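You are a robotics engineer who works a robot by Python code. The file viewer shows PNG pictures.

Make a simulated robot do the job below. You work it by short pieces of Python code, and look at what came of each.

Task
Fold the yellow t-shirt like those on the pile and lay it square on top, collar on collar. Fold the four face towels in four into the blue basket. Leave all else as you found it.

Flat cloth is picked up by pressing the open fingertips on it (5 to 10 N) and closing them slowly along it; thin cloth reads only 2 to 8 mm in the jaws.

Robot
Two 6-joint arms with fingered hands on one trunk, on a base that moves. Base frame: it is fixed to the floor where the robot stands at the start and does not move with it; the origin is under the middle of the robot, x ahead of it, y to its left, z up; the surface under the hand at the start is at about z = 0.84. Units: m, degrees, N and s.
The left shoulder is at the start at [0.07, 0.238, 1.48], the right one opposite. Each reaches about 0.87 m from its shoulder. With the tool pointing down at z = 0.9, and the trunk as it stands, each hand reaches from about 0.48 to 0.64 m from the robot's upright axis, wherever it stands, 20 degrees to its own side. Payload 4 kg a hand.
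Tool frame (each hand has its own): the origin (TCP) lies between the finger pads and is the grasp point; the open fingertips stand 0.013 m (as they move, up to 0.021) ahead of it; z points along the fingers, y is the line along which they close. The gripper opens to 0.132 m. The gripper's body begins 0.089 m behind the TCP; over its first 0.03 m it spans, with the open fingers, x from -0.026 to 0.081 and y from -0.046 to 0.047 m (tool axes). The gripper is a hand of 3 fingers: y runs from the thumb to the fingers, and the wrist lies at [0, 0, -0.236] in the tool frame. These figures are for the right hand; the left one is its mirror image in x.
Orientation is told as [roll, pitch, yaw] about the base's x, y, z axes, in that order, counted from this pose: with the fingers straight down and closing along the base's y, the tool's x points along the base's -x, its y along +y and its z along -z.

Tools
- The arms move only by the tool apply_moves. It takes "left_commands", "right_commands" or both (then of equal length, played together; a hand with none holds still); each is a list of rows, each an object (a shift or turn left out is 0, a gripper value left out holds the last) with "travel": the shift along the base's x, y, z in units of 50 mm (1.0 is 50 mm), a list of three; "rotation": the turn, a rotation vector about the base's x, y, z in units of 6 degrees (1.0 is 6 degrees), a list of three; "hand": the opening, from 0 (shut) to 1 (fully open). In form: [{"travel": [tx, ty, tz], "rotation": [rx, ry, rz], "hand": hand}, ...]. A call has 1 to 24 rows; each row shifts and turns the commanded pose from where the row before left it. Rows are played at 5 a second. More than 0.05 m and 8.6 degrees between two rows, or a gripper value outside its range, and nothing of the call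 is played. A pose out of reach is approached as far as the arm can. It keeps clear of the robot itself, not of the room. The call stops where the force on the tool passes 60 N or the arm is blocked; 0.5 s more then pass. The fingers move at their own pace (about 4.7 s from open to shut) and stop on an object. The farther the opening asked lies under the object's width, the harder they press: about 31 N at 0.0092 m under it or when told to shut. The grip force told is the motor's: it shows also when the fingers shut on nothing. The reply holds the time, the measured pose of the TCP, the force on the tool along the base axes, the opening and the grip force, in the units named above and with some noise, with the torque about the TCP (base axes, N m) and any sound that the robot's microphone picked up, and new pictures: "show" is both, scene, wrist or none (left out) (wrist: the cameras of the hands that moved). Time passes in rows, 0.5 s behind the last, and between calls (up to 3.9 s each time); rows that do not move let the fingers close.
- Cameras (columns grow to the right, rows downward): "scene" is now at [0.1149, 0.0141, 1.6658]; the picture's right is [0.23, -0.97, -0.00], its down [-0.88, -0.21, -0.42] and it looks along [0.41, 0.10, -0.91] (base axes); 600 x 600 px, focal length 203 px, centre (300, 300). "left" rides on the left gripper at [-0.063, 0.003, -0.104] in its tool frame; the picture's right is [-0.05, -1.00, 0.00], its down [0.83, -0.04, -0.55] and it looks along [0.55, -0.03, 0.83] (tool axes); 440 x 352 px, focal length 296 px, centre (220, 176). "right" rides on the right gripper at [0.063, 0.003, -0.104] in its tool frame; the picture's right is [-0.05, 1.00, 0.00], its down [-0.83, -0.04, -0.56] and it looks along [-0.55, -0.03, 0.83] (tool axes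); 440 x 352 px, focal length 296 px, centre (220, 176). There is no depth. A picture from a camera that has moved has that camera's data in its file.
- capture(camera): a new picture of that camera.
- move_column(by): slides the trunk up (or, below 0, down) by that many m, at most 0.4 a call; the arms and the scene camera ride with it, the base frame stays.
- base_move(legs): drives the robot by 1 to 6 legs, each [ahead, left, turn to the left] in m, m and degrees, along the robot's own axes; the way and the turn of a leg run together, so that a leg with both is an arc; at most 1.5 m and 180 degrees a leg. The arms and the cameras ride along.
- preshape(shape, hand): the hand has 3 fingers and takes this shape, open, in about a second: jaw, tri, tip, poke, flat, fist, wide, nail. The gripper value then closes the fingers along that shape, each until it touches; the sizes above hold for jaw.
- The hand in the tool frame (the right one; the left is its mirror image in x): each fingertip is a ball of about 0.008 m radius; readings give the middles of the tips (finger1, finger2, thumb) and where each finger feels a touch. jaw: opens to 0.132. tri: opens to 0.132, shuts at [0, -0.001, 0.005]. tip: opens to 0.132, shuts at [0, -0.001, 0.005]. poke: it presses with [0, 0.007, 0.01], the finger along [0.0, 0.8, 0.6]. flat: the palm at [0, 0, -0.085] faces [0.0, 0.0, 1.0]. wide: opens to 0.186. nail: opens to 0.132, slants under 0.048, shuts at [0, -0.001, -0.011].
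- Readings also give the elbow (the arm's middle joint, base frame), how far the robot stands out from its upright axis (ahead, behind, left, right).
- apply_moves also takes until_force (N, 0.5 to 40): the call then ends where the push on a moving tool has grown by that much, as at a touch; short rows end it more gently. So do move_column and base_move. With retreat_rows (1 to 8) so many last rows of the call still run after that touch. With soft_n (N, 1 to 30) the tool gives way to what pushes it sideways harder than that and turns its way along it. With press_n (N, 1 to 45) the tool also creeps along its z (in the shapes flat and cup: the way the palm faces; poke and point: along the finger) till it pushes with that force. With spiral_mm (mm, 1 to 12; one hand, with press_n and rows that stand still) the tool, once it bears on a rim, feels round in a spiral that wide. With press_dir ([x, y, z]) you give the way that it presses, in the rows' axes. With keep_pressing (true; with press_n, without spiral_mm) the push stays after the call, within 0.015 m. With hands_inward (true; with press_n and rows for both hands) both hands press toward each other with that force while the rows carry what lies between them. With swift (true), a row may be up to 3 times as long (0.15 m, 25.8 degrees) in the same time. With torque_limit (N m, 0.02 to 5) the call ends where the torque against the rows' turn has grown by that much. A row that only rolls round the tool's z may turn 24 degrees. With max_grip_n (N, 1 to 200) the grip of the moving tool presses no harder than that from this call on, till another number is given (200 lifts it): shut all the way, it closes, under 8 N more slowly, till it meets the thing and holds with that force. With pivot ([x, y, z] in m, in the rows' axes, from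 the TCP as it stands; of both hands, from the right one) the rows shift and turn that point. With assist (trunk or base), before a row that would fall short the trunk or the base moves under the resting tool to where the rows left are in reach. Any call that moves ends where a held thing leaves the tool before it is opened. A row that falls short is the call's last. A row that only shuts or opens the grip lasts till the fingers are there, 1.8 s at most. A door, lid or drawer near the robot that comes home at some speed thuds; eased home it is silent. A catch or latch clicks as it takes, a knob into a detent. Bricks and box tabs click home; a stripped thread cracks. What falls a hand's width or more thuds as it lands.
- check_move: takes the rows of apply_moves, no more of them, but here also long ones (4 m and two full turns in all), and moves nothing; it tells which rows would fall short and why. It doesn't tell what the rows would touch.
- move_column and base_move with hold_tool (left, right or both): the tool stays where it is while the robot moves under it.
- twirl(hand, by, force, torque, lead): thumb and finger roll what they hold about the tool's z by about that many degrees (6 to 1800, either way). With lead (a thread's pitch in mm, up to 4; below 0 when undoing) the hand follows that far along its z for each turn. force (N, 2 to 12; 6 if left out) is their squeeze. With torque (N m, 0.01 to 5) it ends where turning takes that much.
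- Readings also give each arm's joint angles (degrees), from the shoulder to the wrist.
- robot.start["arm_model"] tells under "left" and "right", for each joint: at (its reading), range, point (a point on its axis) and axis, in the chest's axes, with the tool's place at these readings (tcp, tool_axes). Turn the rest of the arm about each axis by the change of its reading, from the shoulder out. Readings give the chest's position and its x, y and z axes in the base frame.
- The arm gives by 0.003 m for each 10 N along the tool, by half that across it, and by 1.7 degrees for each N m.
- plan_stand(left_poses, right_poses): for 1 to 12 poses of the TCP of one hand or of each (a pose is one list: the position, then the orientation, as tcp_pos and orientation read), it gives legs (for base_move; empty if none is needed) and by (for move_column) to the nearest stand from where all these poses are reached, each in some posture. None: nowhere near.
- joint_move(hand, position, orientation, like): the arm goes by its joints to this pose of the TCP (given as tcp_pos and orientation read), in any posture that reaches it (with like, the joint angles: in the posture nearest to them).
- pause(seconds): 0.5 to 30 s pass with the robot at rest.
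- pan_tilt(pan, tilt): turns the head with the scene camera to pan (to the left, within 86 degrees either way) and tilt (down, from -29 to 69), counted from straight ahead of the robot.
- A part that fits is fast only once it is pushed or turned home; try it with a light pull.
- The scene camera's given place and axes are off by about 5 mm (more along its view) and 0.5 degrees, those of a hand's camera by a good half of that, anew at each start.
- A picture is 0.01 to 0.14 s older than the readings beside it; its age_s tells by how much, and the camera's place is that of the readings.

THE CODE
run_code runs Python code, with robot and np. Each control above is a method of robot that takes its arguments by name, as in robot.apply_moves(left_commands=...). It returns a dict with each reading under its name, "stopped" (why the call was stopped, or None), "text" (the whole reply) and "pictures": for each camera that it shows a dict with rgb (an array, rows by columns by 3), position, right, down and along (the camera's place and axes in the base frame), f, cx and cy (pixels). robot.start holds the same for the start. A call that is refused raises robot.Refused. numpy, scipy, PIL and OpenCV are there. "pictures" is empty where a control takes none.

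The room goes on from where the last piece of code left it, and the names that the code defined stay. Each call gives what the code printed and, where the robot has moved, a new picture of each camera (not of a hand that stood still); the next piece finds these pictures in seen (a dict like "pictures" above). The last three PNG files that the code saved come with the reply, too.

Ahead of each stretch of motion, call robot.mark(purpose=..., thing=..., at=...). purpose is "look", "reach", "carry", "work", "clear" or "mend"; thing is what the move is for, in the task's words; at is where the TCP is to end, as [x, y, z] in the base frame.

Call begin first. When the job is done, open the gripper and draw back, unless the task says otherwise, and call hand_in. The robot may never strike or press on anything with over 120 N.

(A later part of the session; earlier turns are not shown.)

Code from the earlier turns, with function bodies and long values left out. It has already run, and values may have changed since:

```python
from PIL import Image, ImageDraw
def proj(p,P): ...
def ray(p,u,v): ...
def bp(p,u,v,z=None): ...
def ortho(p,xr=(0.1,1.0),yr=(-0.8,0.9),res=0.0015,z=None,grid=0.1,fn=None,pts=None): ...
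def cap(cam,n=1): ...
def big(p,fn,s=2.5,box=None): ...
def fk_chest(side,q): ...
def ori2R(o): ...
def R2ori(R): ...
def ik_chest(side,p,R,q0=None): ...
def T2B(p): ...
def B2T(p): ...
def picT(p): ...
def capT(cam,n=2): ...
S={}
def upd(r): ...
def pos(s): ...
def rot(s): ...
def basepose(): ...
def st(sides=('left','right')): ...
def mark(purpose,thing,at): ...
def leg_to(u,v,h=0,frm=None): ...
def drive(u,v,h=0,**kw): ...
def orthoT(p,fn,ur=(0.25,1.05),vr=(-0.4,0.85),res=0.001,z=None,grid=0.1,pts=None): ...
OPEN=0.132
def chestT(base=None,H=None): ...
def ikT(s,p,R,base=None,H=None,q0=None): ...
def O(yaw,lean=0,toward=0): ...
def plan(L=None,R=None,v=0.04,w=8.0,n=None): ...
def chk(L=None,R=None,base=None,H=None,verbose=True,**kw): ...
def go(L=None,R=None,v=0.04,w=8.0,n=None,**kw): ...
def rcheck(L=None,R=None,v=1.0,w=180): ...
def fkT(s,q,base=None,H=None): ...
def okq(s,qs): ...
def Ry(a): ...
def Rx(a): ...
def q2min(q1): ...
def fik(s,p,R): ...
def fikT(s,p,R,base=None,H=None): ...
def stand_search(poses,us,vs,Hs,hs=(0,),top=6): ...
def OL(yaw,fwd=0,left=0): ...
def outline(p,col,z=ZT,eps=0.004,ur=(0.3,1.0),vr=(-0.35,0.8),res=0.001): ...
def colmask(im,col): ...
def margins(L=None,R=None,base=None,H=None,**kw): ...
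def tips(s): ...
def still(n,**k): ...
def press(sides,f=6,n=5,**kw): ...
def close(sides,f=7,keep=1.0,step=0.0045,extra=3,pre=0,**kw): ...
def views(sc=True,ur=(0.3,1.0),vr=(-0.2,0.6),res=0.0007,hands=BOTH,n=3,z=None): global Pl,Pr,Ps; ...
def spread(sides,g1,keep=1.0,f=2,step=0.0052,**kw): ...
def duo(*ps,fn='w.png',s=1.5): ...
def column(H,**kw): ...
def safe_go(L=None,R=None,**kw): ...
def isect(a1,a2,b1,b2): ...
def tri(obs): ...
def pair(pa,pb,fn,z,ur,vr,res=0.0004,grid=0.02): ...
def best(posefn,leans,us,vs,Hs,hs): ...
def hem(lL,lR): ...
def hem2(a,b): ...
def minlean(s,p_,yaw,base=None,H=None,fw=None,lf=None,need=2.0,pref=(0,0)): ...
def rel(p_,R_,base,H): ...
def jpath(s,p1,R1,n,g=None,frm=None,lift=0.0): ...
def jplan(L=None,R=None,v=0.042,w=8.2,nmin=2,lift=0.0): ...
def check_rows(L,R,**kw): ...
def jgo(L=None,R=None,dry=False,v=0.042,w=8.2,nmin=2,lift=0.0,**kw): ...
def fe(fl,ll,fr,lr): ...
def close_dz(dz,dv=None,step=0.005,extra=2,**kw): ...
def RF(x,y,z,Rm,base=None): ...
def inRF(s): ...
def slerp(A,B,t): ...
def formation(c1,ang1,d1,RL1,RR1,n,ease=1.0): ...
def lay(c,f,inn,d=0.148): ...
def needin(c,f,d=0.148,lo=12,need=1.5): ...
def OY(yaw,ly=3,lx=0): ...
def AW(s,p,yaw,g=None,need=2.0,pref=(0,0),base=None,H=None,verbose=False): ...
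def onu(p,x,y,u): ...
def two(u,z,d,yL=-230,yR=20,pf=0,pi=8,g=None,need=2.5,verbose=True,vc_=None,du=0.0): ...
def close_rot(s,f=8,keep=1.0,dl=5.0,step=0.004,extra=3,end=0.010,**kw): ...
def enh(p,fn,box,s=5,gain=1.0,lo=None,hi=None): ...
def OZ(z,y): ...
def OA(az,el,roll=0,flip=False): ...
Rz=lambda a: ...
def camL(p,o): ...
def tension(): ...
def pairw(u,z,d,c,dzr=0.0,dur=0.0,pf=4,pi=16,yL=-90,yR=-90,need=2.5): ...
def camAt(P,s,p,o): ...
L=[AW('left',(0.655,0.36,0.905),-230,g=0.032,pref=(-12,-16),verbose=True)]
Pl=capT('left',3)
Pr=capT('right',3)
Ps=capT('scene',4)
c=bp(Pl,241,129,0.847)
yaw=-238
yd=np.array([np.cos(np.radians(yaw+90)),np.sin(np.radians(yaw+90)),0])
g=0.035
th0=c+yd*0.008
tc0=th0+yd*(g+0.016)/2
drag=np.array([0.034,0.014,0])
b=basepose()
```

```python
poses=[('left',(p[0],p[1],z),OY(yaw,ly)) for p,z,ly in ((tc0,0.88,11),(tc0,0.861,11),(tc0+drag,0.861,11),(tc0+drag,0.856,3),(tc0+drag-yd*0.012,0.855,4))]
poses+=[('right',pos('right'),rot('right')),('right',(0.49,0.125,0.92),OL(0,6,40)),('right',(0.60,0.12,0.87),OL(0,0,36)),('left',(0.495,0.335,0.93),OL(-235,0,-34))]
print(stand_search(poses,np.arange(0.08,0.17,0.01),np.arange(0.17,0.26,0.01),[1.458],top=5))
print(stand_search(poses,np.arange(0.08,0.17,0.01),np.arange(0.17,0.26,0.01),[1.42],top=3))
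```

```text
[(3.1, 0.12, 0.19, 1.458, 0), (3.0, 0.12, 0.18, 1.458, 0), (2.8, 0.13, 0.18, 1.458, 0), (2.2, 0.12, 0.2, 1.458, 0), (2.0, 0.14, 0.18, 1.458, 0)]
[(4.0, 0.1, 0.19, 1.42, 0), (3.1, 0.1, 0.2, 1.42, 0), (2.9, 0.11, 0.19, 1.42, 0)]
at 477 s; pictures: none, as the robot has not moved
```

```python
mark('mend','teal face towel',tc0+drag)
drive(0.12,0.193,0,hold_tool='both')
L=[((tc0[0],tc0[1],0.878),OY(yaw,11),g),((tc0[0],tc0[1],0.8625),OY(yaw,11),g)]
safe_go(L,None,v=[0.025,0.015])
press(['left'],5,3)
print(tips('left').round(4))
rows=[{'travel':(T2B(drag/5)/0.05).tolist()}]*5
upd(robot.apply_moves(left_commands=rows,press_n=5))
st(); print(tips('left').round(4)); Pl=capT('left',2); Pr=capT('right',1); duo(Pl,Pr)
orthoT(Pl,'b.png',ur=(0.58,0.73),vr=(0.26,0.41),res=0.0002,grid=0.01,z=0.845)
```

```text
[[0.6063 0.3207 0.8609]
 [0.6175 0.3    0.8606]
 [0.6545 0.3374 0.852 ]]
left pos [0.6642 0.334  0.8572] ori [ 11.5  -0.3 121.8] F [-7.6 -4.8 10.6] open 0.0331 grip 0.1 q [42.6, -6.4, 0.0, 23.4, 2.0, -75.5, -144.0]
right pos [0.5648 0.123  0.8948] ori [36.1 -3.7 -1.1] F [1.  4.1 0.9] open 0.0 grip 31.1 q [2.9, -4.6, 0.0, 82.6, 31.7, -82.4, -93.5]
t 483.5 base [0.124 0.191 0.1  ] H 1.458 stopped: None
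[[0.635  0.3306 0.8574]
 [0.6475 0.31   0.8576]
 [0.6806 0.3438 0.8509]]
at 484 s; pictures: scene, left, w.png, b.png
```

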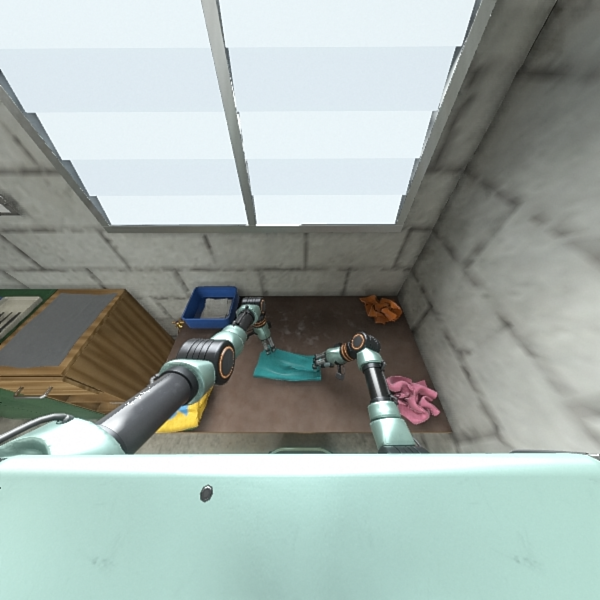

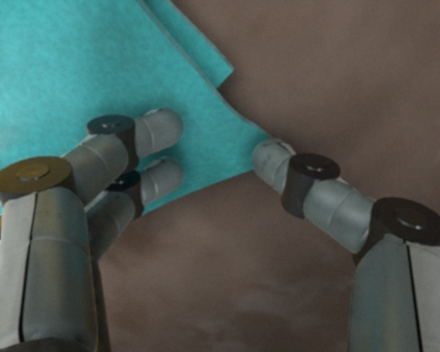

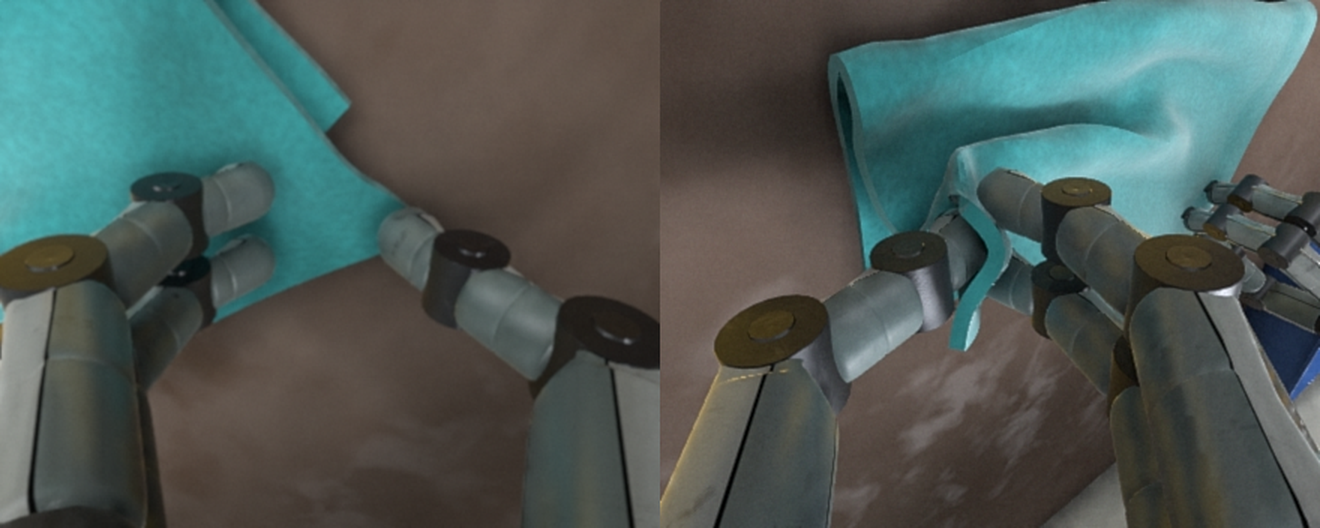

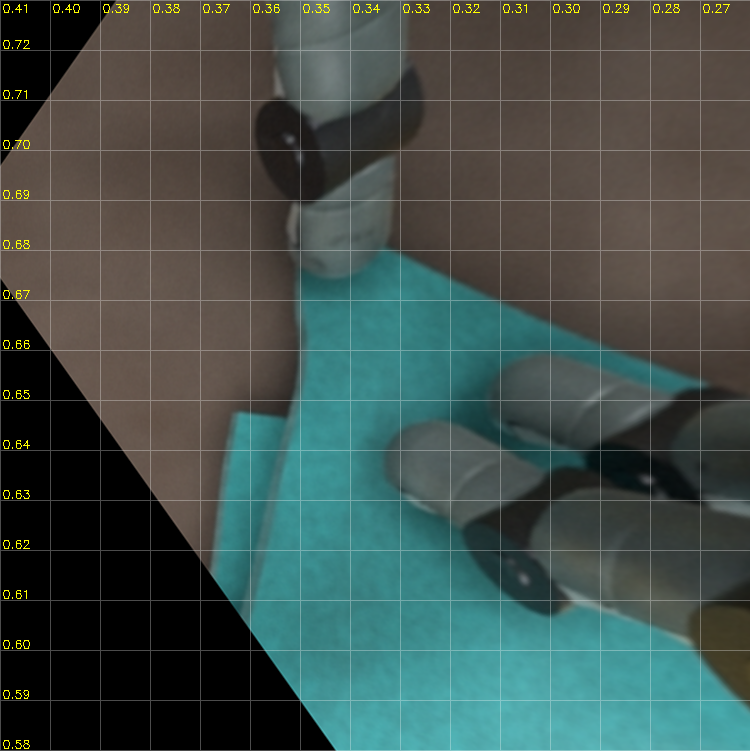

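```python
y=rot('left')[:,1].copy(); y[2]=0; y/=np.linalg.norm(y); ax=np.array([y[1],-y[0],0])
go(None,[(pos('right')+[0.004,0.006,0],None,None)],n=1)
upd(robot.apply_moves(left_commands=[{'rotation':(T2B(ax)*-4.5/6).tolist(),'travel':(T2B(y*0.002+[0,0,-0.001])/0.05).tolist()}]+still(2,travel=[0,0,0]),press_n=8))
print(tips('left').round(4))
close_rot('left',8,keep=-0.6,dl=-2.5,end=0.008)
st(['left']); print(tips('left').round(4))
L=[AW('left',(0.65,0.33,0.885),-235,pref=(-6,-8),verbose=True)]
safe_go(L,None,v=0.015)
st(); Pl=capT('left',2); Pr=capT('right',1); duo(Pl,Pr)
```

```text
[[0.6443 0.3364 0.8549]
 [0.6584 0.3169 0.8546]
 [0.683  0.346  0.8525]]
left pos [0.6681 0.3373 0.8547] ori [  4.6   0.  122. ] F [-5.9 -4.4  9.8] open 0.0046 grip 30.9 q [33.5, -7.9, 0.0, 39.4, -3.9, -76.8, -142.3]
t 488.3 base [0.124 0.191 0.1  ] H 1.4579 stopped: None
[[0.6535 0.3426 0.8513]
 [0.6708 0.3241 0.8526]
 [0.6678 0.3371 0.8565]]
left [0.65  0.33  0.885] -235 -6 -8
left pos [0.6519 0.3327 0.8822] ori [  8.9   3.1 125.3] F [0.4 0.  0.2] open 0.0018 grip 30.7 q [27.4, -7.0, 0.0, 54.5, 1.8, -87.0, -141.6]
right pos [0.5687 0.1284 0.8946] ori [36.  -3.6 -1.2] F [-0.2  0.8  1. ] open 0.0 grip 30.8 q [3.3, -5.4, 0.0, 82.1, 30.8, -82.3, -93.4]
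t 489.4 base [0.124 0.191 0.1  ] H 1.4579 stopped: None
at 489 s; pictures: scene, right, left, w.png
```

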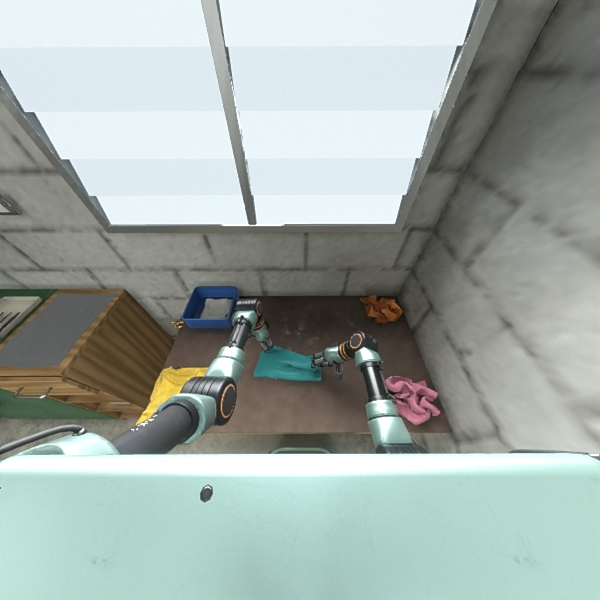

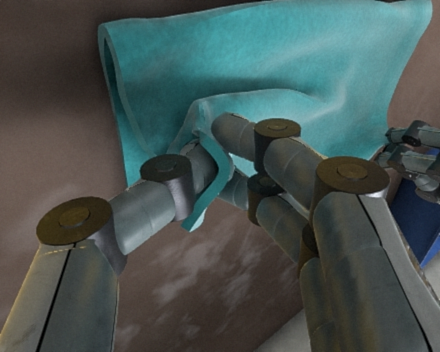

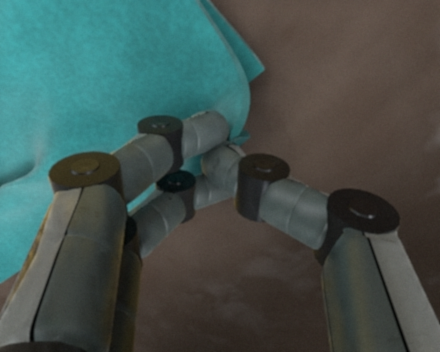

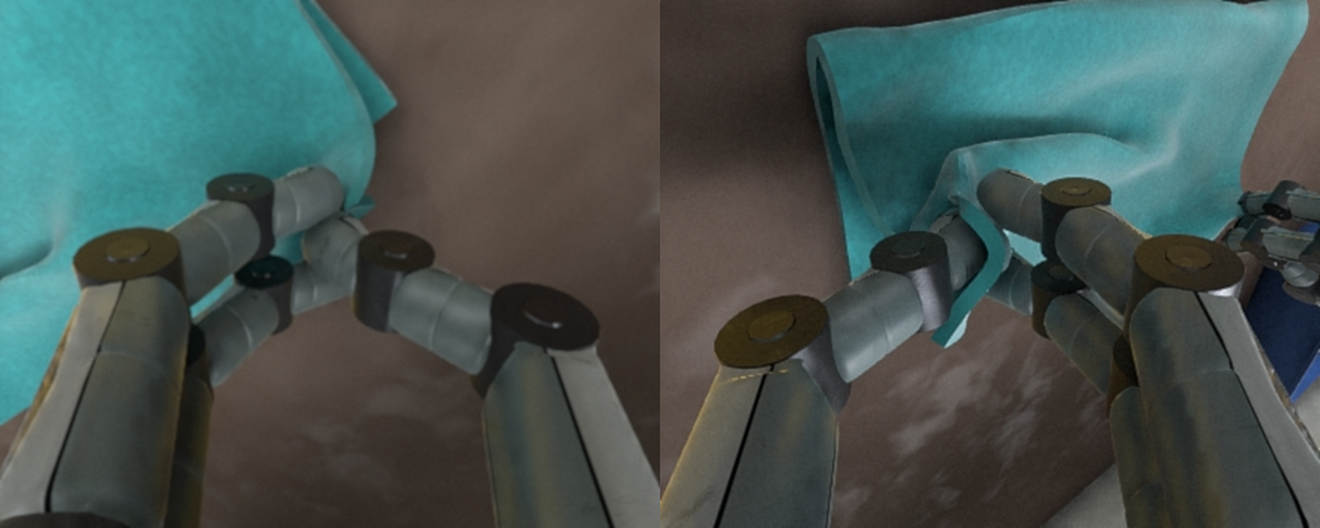

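```python
L=[AW('left',(0.605,0.342,0.925),-235,pref=(-6,-14),verbose=True),AW('left',(0.548,0.348,0.955),-235,pref=(-4,-20),verbose=True),AW('left',(0.488,0.35,0.945),-235,pref=(0,-24),verbose=True)]
R=[AW('right',(0.54,0.126,0.925),0,pref=(8,36),verbose=True),AW('right',(0.508,0.124,0.942),0,pref=(10,38),verbose=True),AW('right',(0.472,0.123,0.925),0,pref=(10,40),verbose=True)]
print(rcheck(L,R)['text'],margins(L,R))
safe_go(L,R,v=0.018)
st(); views(ur=(0.42,0.72),vr=(0.05,0.43),res=0.0004)
```

```text
left [0.605 0.342 0.925] -235 -6 -14
left [0.548 0.348 0.955] -235 -4 -20
left [0.488 0.35  0.945] -235 0 -24
right [0.54  0.126 0.925] 0 8 36
right [0.508 0.124 0.942] 0 10 38
right [0.472 0.123 0.925] 0 10 40
every row is in reach
left fingertips at the last pose, as now bent (base frame): [[0.549, 0.222, 0.938], [0.564, 0.204, 0.949], [0.56, 0.216, 0.947]]
right fingertips at the last pose, as now bent (base frame): [[0.479, 0.011, 0.922], [0.501, 0.0, 0.924], [0.488, -0.004, 0.918]] {'left': (4.2, 0, 6), 'right': (2.7, 1, 6)}
left pos [0.4885 0.3503 0.9453] ori [ 14.2  19.3 127.6] F [ 0.4 -0.5  0.2] open 0.0012 grip 30.9 q [-9.0, 4.0, 0.0, 108.9, 28.0, -98.4, -139.6]
right pos [0.4721 0.1218 0.9255] ori [40.1 -9.1 -3.4] F [-0.6  1.3  1.4] open 0.0 grip 30.7 q [-18.3, -4.0, 0.0, 106.3, 36.7, -80.1, -95.5]
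t 493.0 base [0.124 0.191 0.1  ] H 1.4579 stopped: None
at 493 s; pictures: scene, right, left, o0.png, w.png
```

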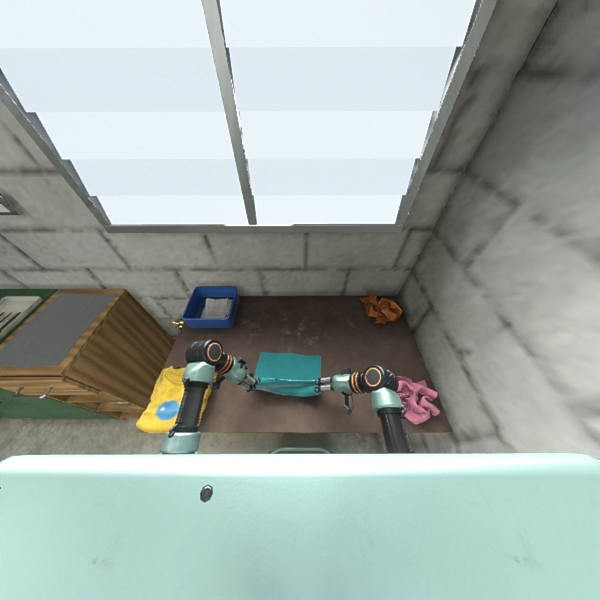

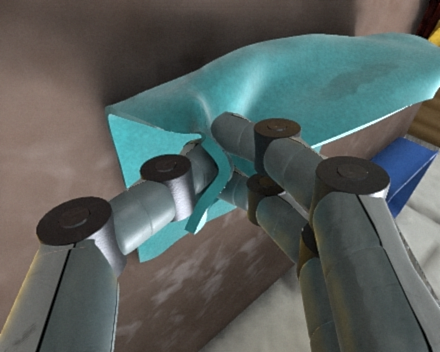

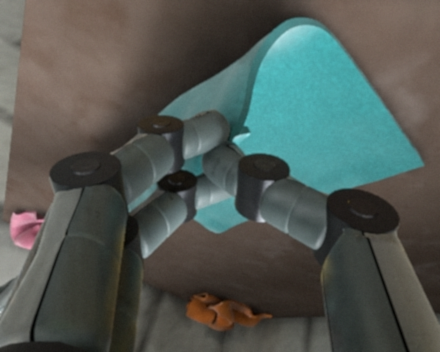

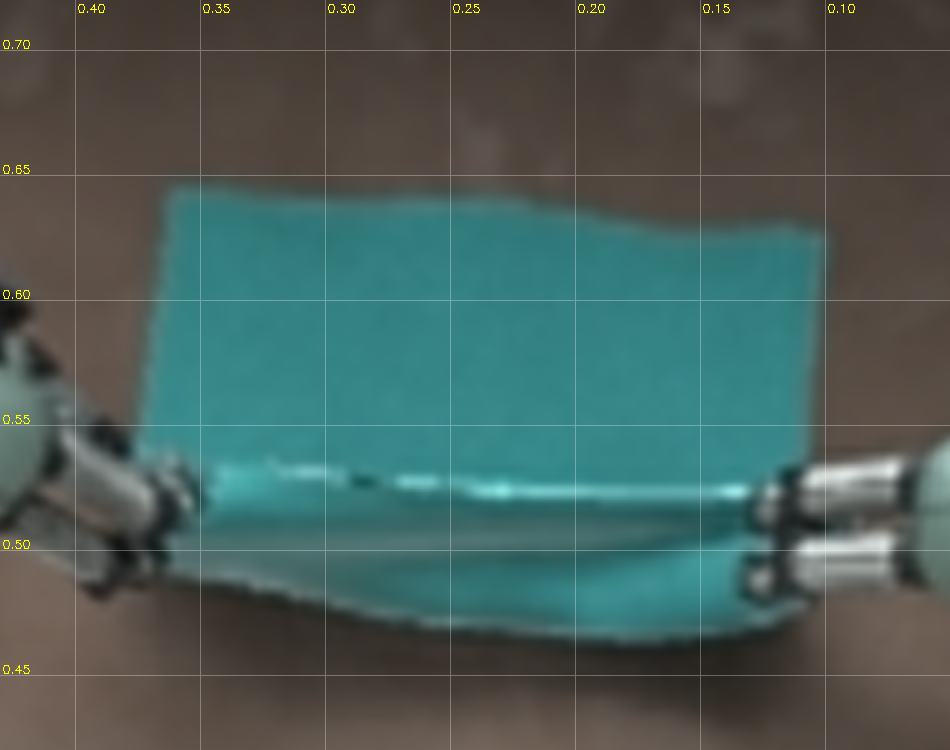

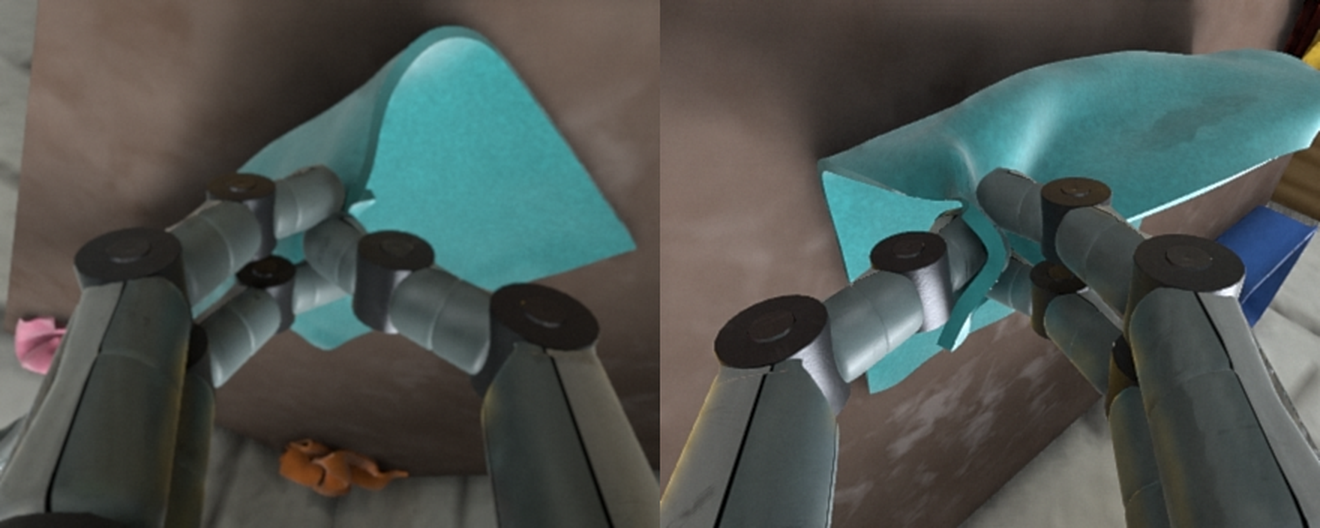

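```python
L=[AW('left',(0.545,0.352,0.925),-235,pref=(-2,-16),verbose=True),AW('left',(0.59,0.353,0.90),-235,pref=(-4,-10),verbose=True),AW('left',(0.615,0.354,0.872),-235,pref=(-6,-8),verbose=True)]
R=[AW('right',(0.52,0.122,0.912),0,pref=(16,38),verbose=True),AW('right',(0.56,0.122,0.893),-2,pref=(10,36),verbose=True),AW('right',(0.584,0.122,0.872),-4,pref=(2,34),verbose=True)]
print(rcheck(L,R)['text'],margins(L,R))
mark('work','teal face towel',R[-1][0])
safe_go(L,R,v=0.018)
st(); views(ur=(0.46,0.70),vr=(0.05,0.43),res=0.0004,z=0.85)
pair(Pl,Pr,'p.png',0.848,(0.46,0.70),(0.08,0.40),0.0005)
```

```text
left [0.545 0.352 0.925] -235 -2 -16
left [0.59  0.353 0.9  ] -235 -4 -10
left [0.615 0.354 0.872] -235 -6 -8
right [0.52  0.122 0.912] 0 16 38
right [0.56  0.122 0.893] -2 10 36
right [0.584 0.122 0.872] -4 2 34
every row is in reach
left fingertips at the last pose, as now bent (base frame): [[0.672, 0.195, 0.868], [0.688, 0.175, 0.871], [0.683, 0.187, 0.874]]
right fingertips at the last pose, as now bent (base frame): [[0.587, -0.017, 0.87], [0.609, -0.028, 0.868], [0.595, -0.032, 0.864]] {'left': (4.4, 4, 6), 'right': (4.1, 1, 6)}
left pos [0.616  0.3527 0.8717] ori [  9.6   3.  125.1] F [ 0.4 -1.6  0.5] open 0.0009 grip 31.1 q [19.6, -5.1, 0.0, 64.5, 3.3, -89.9, -143.3]
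right pos [0.5847 0.1218 0.8711] ori [34.2  0.5 -4. ] F [-0.   2.5  1.5] open 0.0 grip 31.3 q [8.3, -4.7, 0.0, 72.8, 30.0, -79.9, -90.5]
t 495.6 base [0.124 0.191 0.1  ] H 1.4579 stopped: None
at 496 s; pictures: scene, right, left, o0.png, w.png, p.png
```

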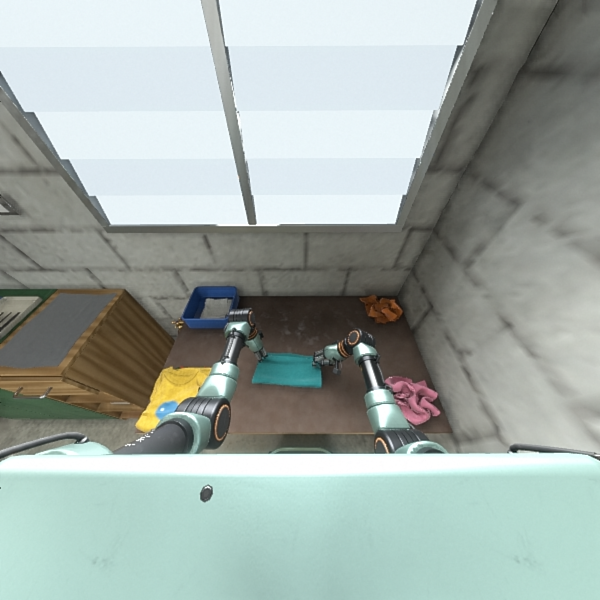

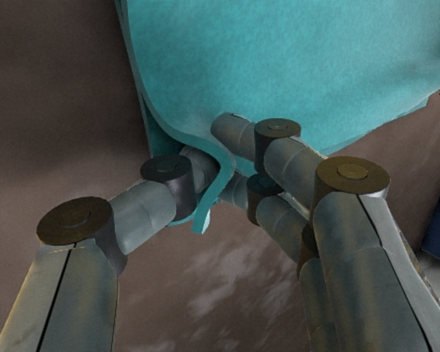

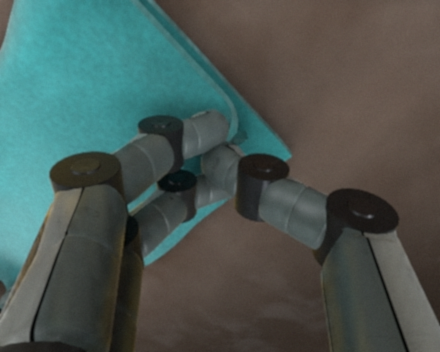

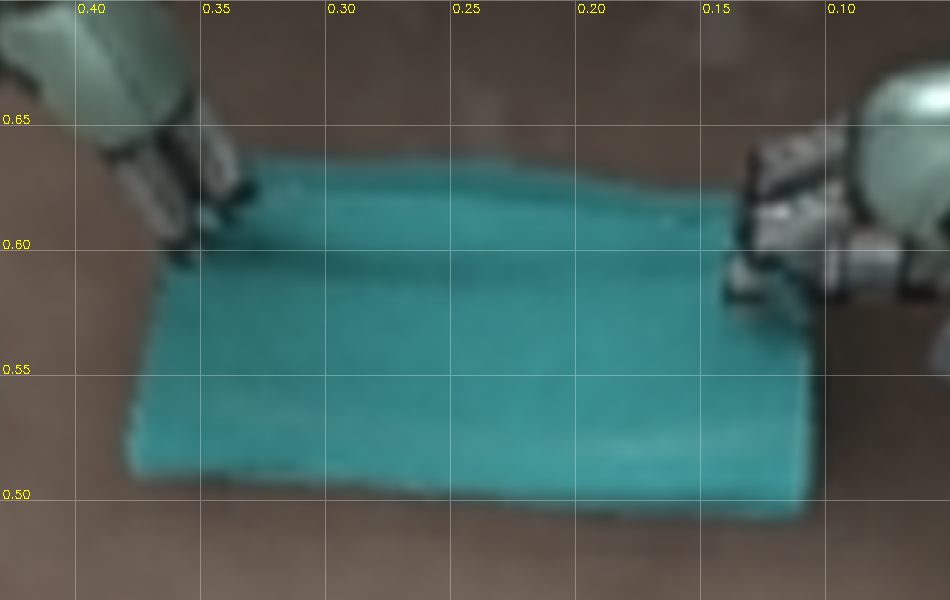

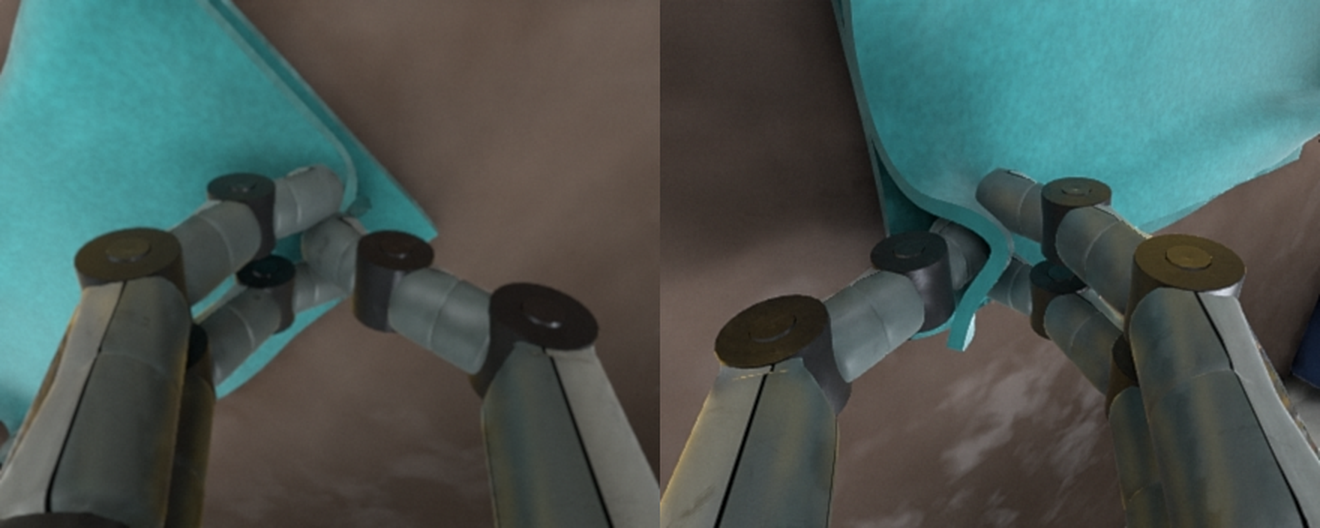

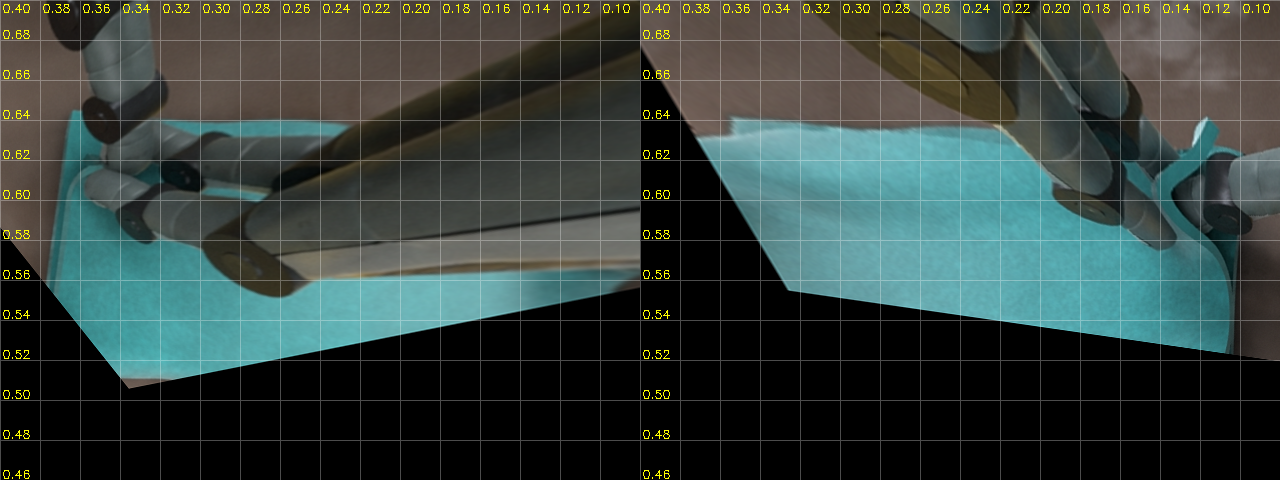

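```python
mark('clear','teal face towel',(0.57,0.06,1.0))
go([((0.619,0.352,0.868),None,None)],[((0.586,0.122,0.869),None,None)],n=1)
go([((0.621,0.352,0.873),None,0.024)],[((0.586,0.108,0.872),None,0.024)],n=4)
L=[((0.618,0.355,0.893),None,0.03),AW('left',(0.60,0.372,0.915),-210,g=0.031,pref=(-2,-10)),AW('left',(0.582,0.378,0.92),-185,g=0.031,pref=(0,-10))]
R=[((0.586,0.088,0.888),None,0.03),AW('right',(0.585,0.06,0.94),-8,g=0.036,pref=(4,24)),AW('right',(0.58,0.03,1.0),-20,g=0.036,pref=(8,12))]
safe_go(L,R,v=[0.02,0.035,0.035])
st(); views(ur=(0.46,0.70),vr=(0.05,0.43),res=0.0004,z=0.846)
pair(Pl,Pr,'p.png',0.846,(0.46,0.70),(0.08,0.40),0.0005)
```

```text
left pos [0.5823 0.3782 0.9205] ori [ 10.3   0.9 174.9] F [ 0.5 -0.2  0.3] open 0.0313 grip 0.1 q [7.5, -1.3, 0.0, 89.7, 9.1, -97.0, -93.9]
right pos [0.5798 0.0305 1.0001] ori [ 14.2  -3.3 -20.3] F [-0.5  0.2  0.5] open 0.0366 grip 0.0 q [3.5, -6.4, 0.0, 108.1, 5.9, -103.4, -68.4]
t 500.7 base [0.124 0.191 0.1  ] H 1.4579 stopped: None
at 501 s; pictures: scene, right, left, o0.png, w.png, p.png
```

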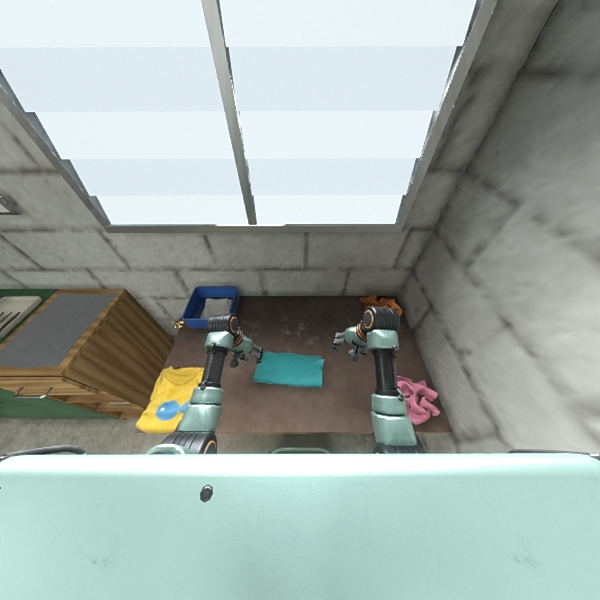

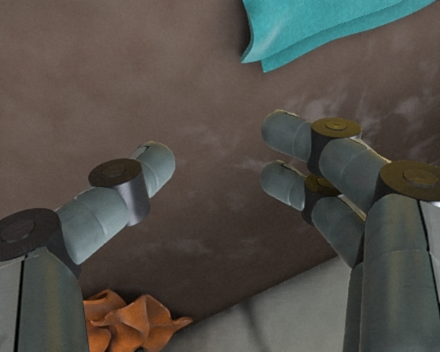

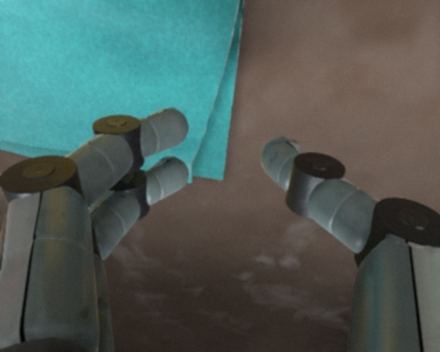

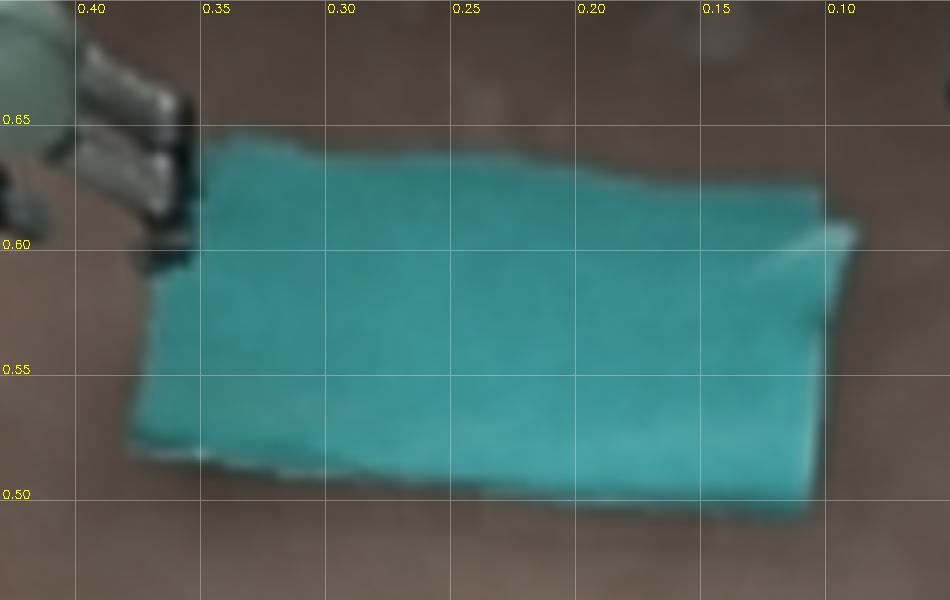

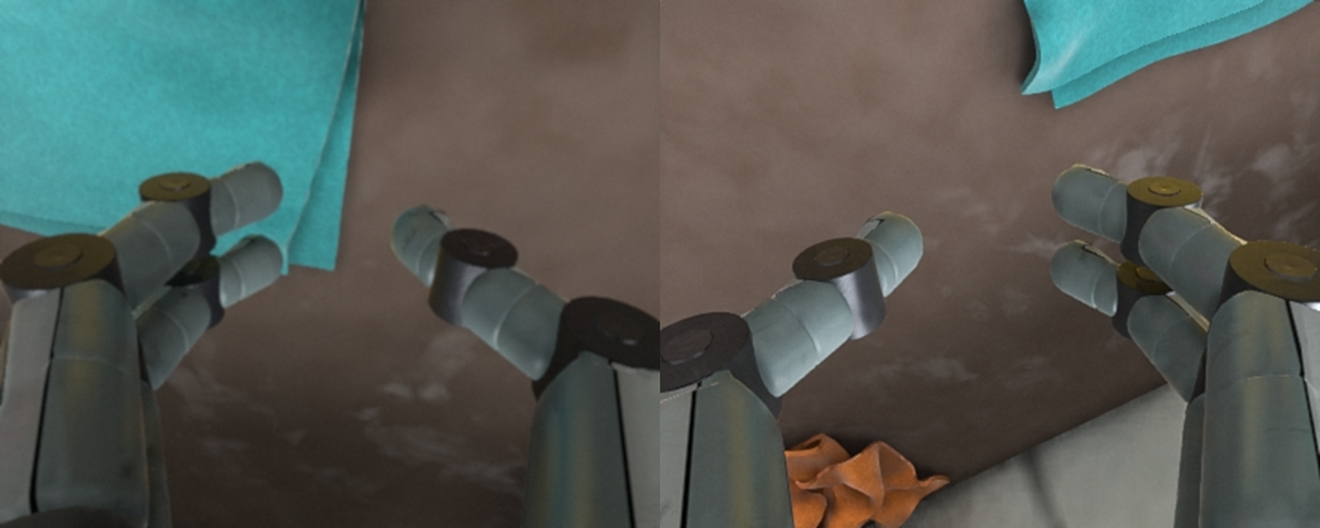

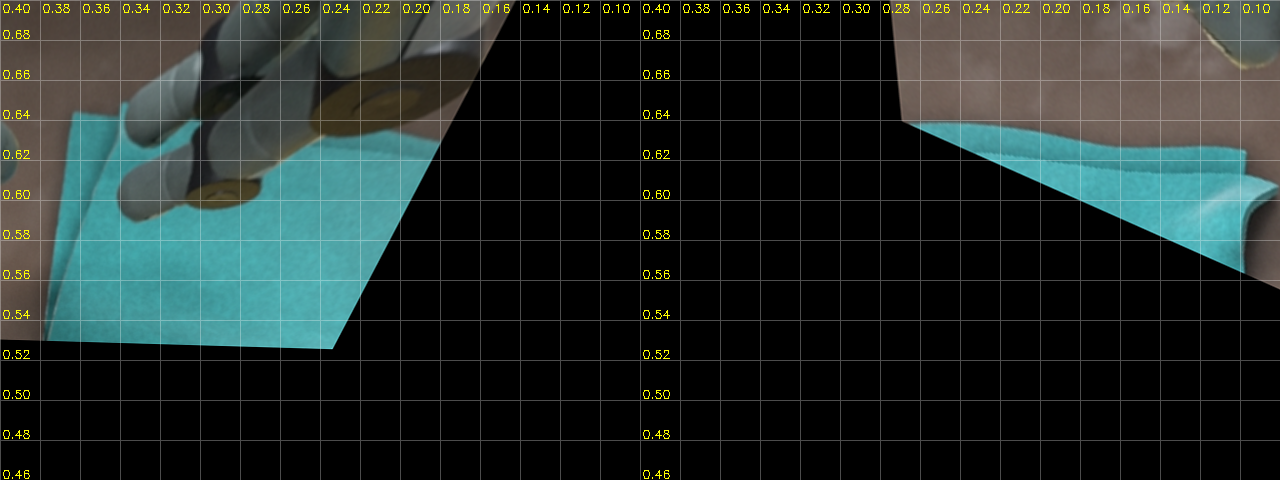

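```python
def pinch_end(e,yaw,depth=0.040,out=0.011,lean=8.0,dl=4.0,f=8,zc=0.861,end=0.010):
    yd=np.array([np.cos(np.radians(yaw+90)),np.sin(np.radians(yaw+90))])
    g=(depth+out)/np.cos(np.radians(lean))-0.016; tc=np.array(e)-yd*out+yd*(depth+out)/2
    L=[((*tc,zc+0.025),OY(yaw,lean),g),((*tc,zc),OY(yaw,lean),g)]
    safe_go(L,None,v=[0.03,0.018])
    press(['left'],f,4)
    print('pressed',tips('left').round(4).tolist(),B2T(S['left_ft_force']).round(1)); P1=capT('left',1)
    close_rot('left',f,keep=1.0,dl=dl,end=end)
    print('closed',tips('left').round(4).tolist(),S['left_opening'],S['left_gripper_force'])
    return P1
mark('reach','teal face towel',(0.579,0.36,0.856))
P1=pinch_end((0.580,0.372),-186)
mark('work','teal face towel',(0.563,0.135,0.875))
P2=capT('left',1)
e1=np.array([0.07,0.997,0]); p0=pos('left')
L=[(p0+[0,0,0.02]-e1*0.003,OY(-186,12),None),AW('left',p0+[0,0,0.056]-e1*0.025,-186,pref=(-2,-12),verbose=True)]
safe_go(L,None,v=0.02)
st(['left']); Pl=capT('left',1); Ps=capT('scene',3)
Image.fromarray(np.hstack([P1['rgb'],P2['rgb'],Pl['rgb']])).save('w.png'); orthoT(Ps,'o0.png',ur=(0.46,0.70),vr=(0.05,0.43),res=0.0005,grid=0.05,z=0.846)
```

```text
pressed [[0.5641, 0.3331, 0.8543], [0.5872, 0.3296, 0.8564], [0.5808, 0.3822, 0.8501]] [-1.5  2.3  9.1]
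closed [[0.5643, 0.339, 0.8548], [0.5884, 0.3362, 0.8547], [0.5775, 0.3547, 0.8541]] 0.0129 30.9
left [0.576 0.322 0.912] -186 -2 -16
left pos [0.5751 0.3188 0.9097] ori [ 16.6  -0.6 174.2] F [0.4 0.4 0. ] open 0.0124 grip 31.0 q [8.0, -6.5, 0.0, 85.7, 10.0, -95.5, -93.8]
t 507.5 base [0.124 0.191 0.1  ] H 1.4579 stopped: None
at 507 s; pictures: scene, left, w.png, o0.png
```

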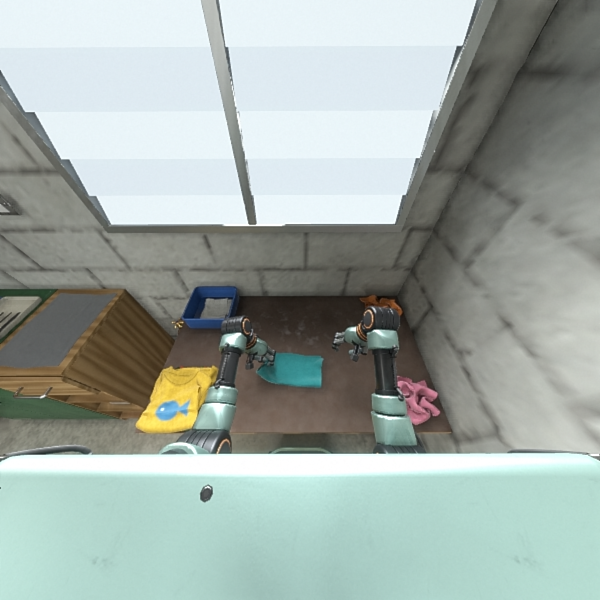

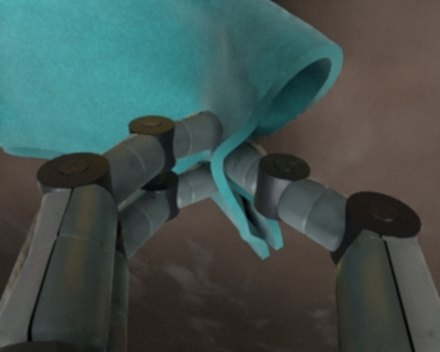

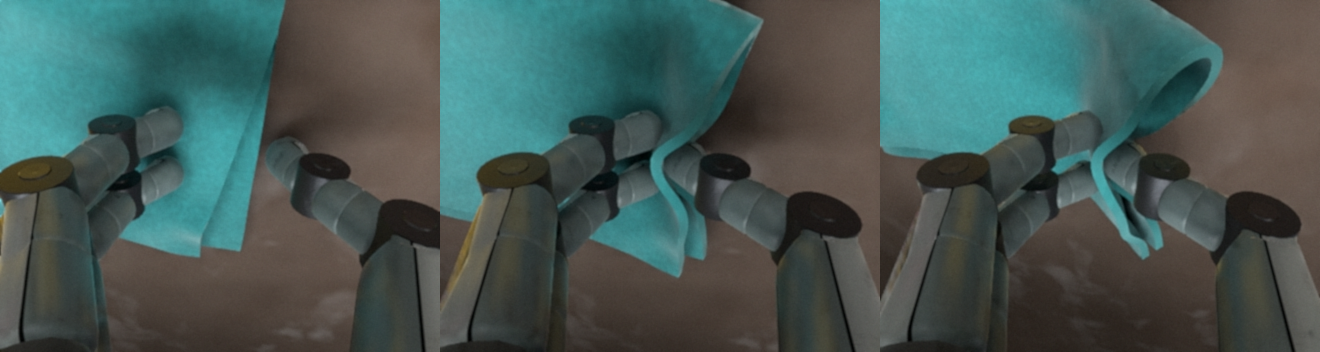

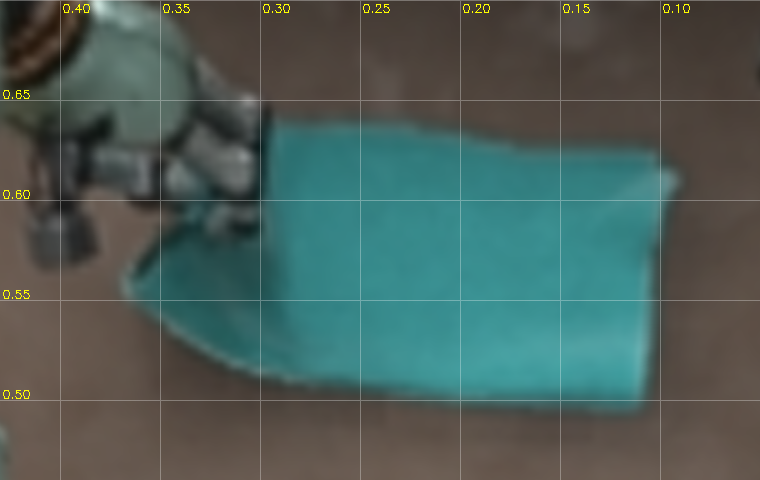

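```python
views(ur=(0.3,1.0),vr=(-0.35,0.76),res=0.001)
st()
```

```text
left pos [0.5751 0.3188 0.9097] ori [ 16.6  -0.6 174.2] F [0.4 0.4 0. ] open 0.0124 grip 31.0 q [8.0, -6.5, 0.0, 85.7, 10.0, -95.5, -93.8]
right pos [0.5797 0.0303 1.0003] ori [ 14.2  -3.3 -20.3] F [-0.6 -0.1  0.5] open 0.0366 grip 0.2 q [3.5, -6.3, 0.0, 108.1, 6.0, -103.5, -68.5]
t 507.5 base [0.124 0.191 0.1  ] H 1.4579 stopped: None
at 507 s; pictures: o0.png, w.png
```

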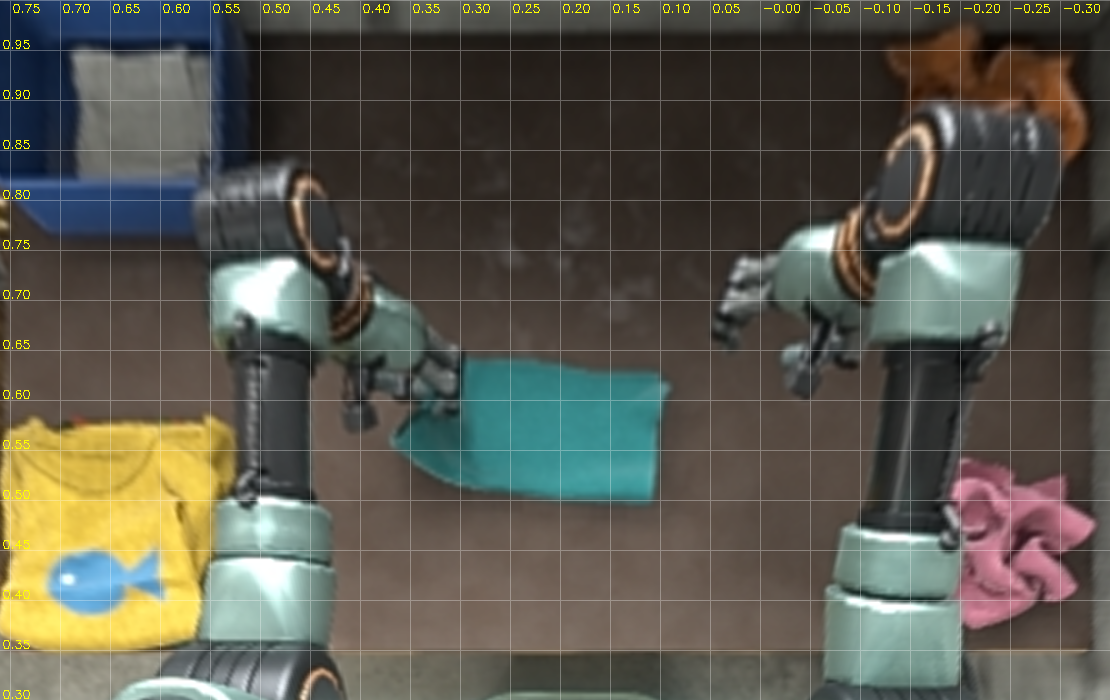

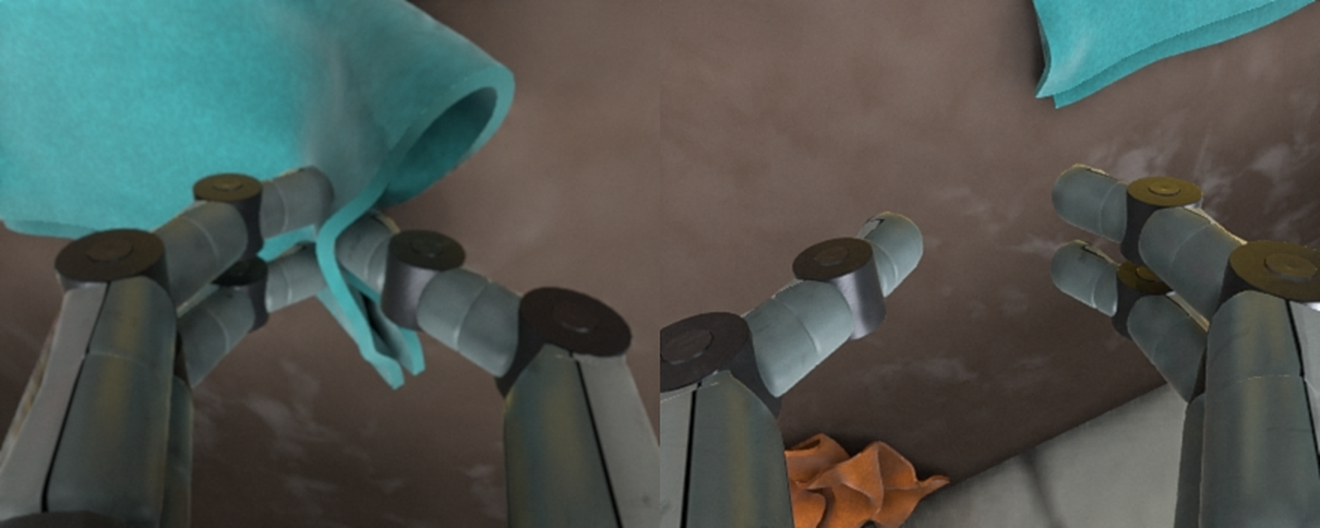

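```python
path=[(0.572,0.29,0.925),(0.566,0.22,0.922),(0.561,0.165,0.905),(0.558,0.138,0.884),(0.558,0.135,0.874),(0.558,0.12,0.875),(0.565,0.23,0.864)]
for base in [(0.124,0.191,0),(0.10,0.1,0),(0.08,0.06,0),(0.06,0.03,0),(0.05,0.01,0),(0.1,0.03,0)]:
    for H in (1.458,1.49):
        print(base,H,[tuple(int(x) for x in minlean('left',p,-186,base,H,need=2.0)[1:]) for p in path], 'now',round(fikT('left',pos('left'),rot('left'),base,H)[1],1))
```

```text
Traceback (most recent call last):
  File "code181", line 4, in <module>
    print(base,H,[tuple(int(x) for x in minlean('left',p,-186,base,H,need=2.0)[1:]) for p in path], 'now',round(fikT('left',pos('left'),rot('left'),base,H)[1],1))
                  ~~~~~^^^^^^^^^^^^^^^^^^^^^^^^^^^^^^^^^^^^^^^^^^^^^^^^^^^^^^^^^^^^
  File "code181", line 4, in <genexpr>
    print(base,H,[tuple(int(x) for x in minlean('left',p,-186,base,H,need=2.0)[1:]) for p in path], 'now',round(fikT('left',pos('left'),rot('left'),base,H)[1],1))
                        ~~~^^^
TypeError: int() argument must be a string, a bytes-like object or a real number, not 'NoneType'
at 507 s; pictures: none, as the robot has not moved
```

```python
def ML(s,p,yaw,base=None,H=None,need=2.0,pref=(0,0)):
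    d,f,l=minlean(s,p,yaw,base,H,need=need,pref=pref)
    return None if f is None else (int(f),int(l))
for base in [(0.124,0.191,0),(0.10,0.1,0),(0.08,0.06,0),(0.06,0.03,0),(0.05,0.01,0),(0.1,0.03,0),(0.08,0.01,0)]:
    for H in (1.458,1.49):
        print(base,H,[ML('left',p,-186,base,H) for p in path], 'now',round(fikT('left',pos('left'),rot('left'),base,H)[1],1))
```

```text
(0.124, 0.191, 0) 1.458 [(-4, -24), (-36, -16), (-32, -32), (-24, -48), None, None, (-28, -16)] now 2.3
(0.124, 0.191, 0) 1.49 [(0, -24), (-32, -20), (-24, -40), None, None, None, (-20, -24)] now 2.9
(0.1, 0.1, 0) 1.458 [(0, -4), (-12, -16), (-28, -12), (-28, -16), (-24, -24), (-24, -24), (0, -16)] now 15.9
(0.1, 0.1, 0) 1.49 [(0, 0), (-8, -16), (-20, -20), (-20, -24), (-20, -20), (-20, -24), (-4, -12)] now 15.4
(0.08, 0.06, 0) 1.458 [(0, 0), (0, -8), (-4, -20), (-24, -4), (-20, -12), (-20, -16), (0, -4)] now 20.5
(0.08, 0.06, 0) 1.49 [(0, 0), (0, -8), (-16, -12), (-20, -4), (-16, -12), (-16, -16), (0, -4)] now 18.1
(0.06, 0.03, 0) 1.458 [(0, 0), (0, 0), (-4, -12), (-12, -12), (-16, -4), (-16, -8), (0, 0)] now 17.9
(0.06, 0.03, 0) 1.49 [(0, 0), (0, 0), (-8, -8), (-12, -8), (-12, -8), (-12, -8), (0, 0)] now 15.2
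(0.05, 0.01, 0) 1.458 [(0, 0), (0, 0), (0, -8), (-8, -8), (-8, -8), (-12, -8), (0, 0)] now 16.2
(0.05, 0.01, 0) 1.49 [(0, 0), (0, 0), (-4, -4), (-8, -8), (-8, -4), (-8, -8), (0, 0)] now 13.3
(0.1, 0.03, 0) 1.458 [(0, 0), (0, -4), (0, -16), (0, -20), (-4, -20), (-4, -24), (0, 0)] now 21.6
(0.1, 0.03, 0) 1.49 [(0, 0), (-4, 0), (-8, -12), (0, -20), (0, -20), (-20, -12), (0, 0)] now 19.3
(0.08, 0.01, 0) 1.458 [(0, 0), (0, 0), (-4, -8), (0, -16), (0, -16), (-16, -12), (0, 0)] now 19.3
(0.08, 0.01, 0) 1.49 [(0, 0), (0, 0), (0, -8), (-12, -8), (-12, -8), (-12, -12), (0, 0)] now 16.8
at 507 s; pictures: none, as the robot has not moved
```

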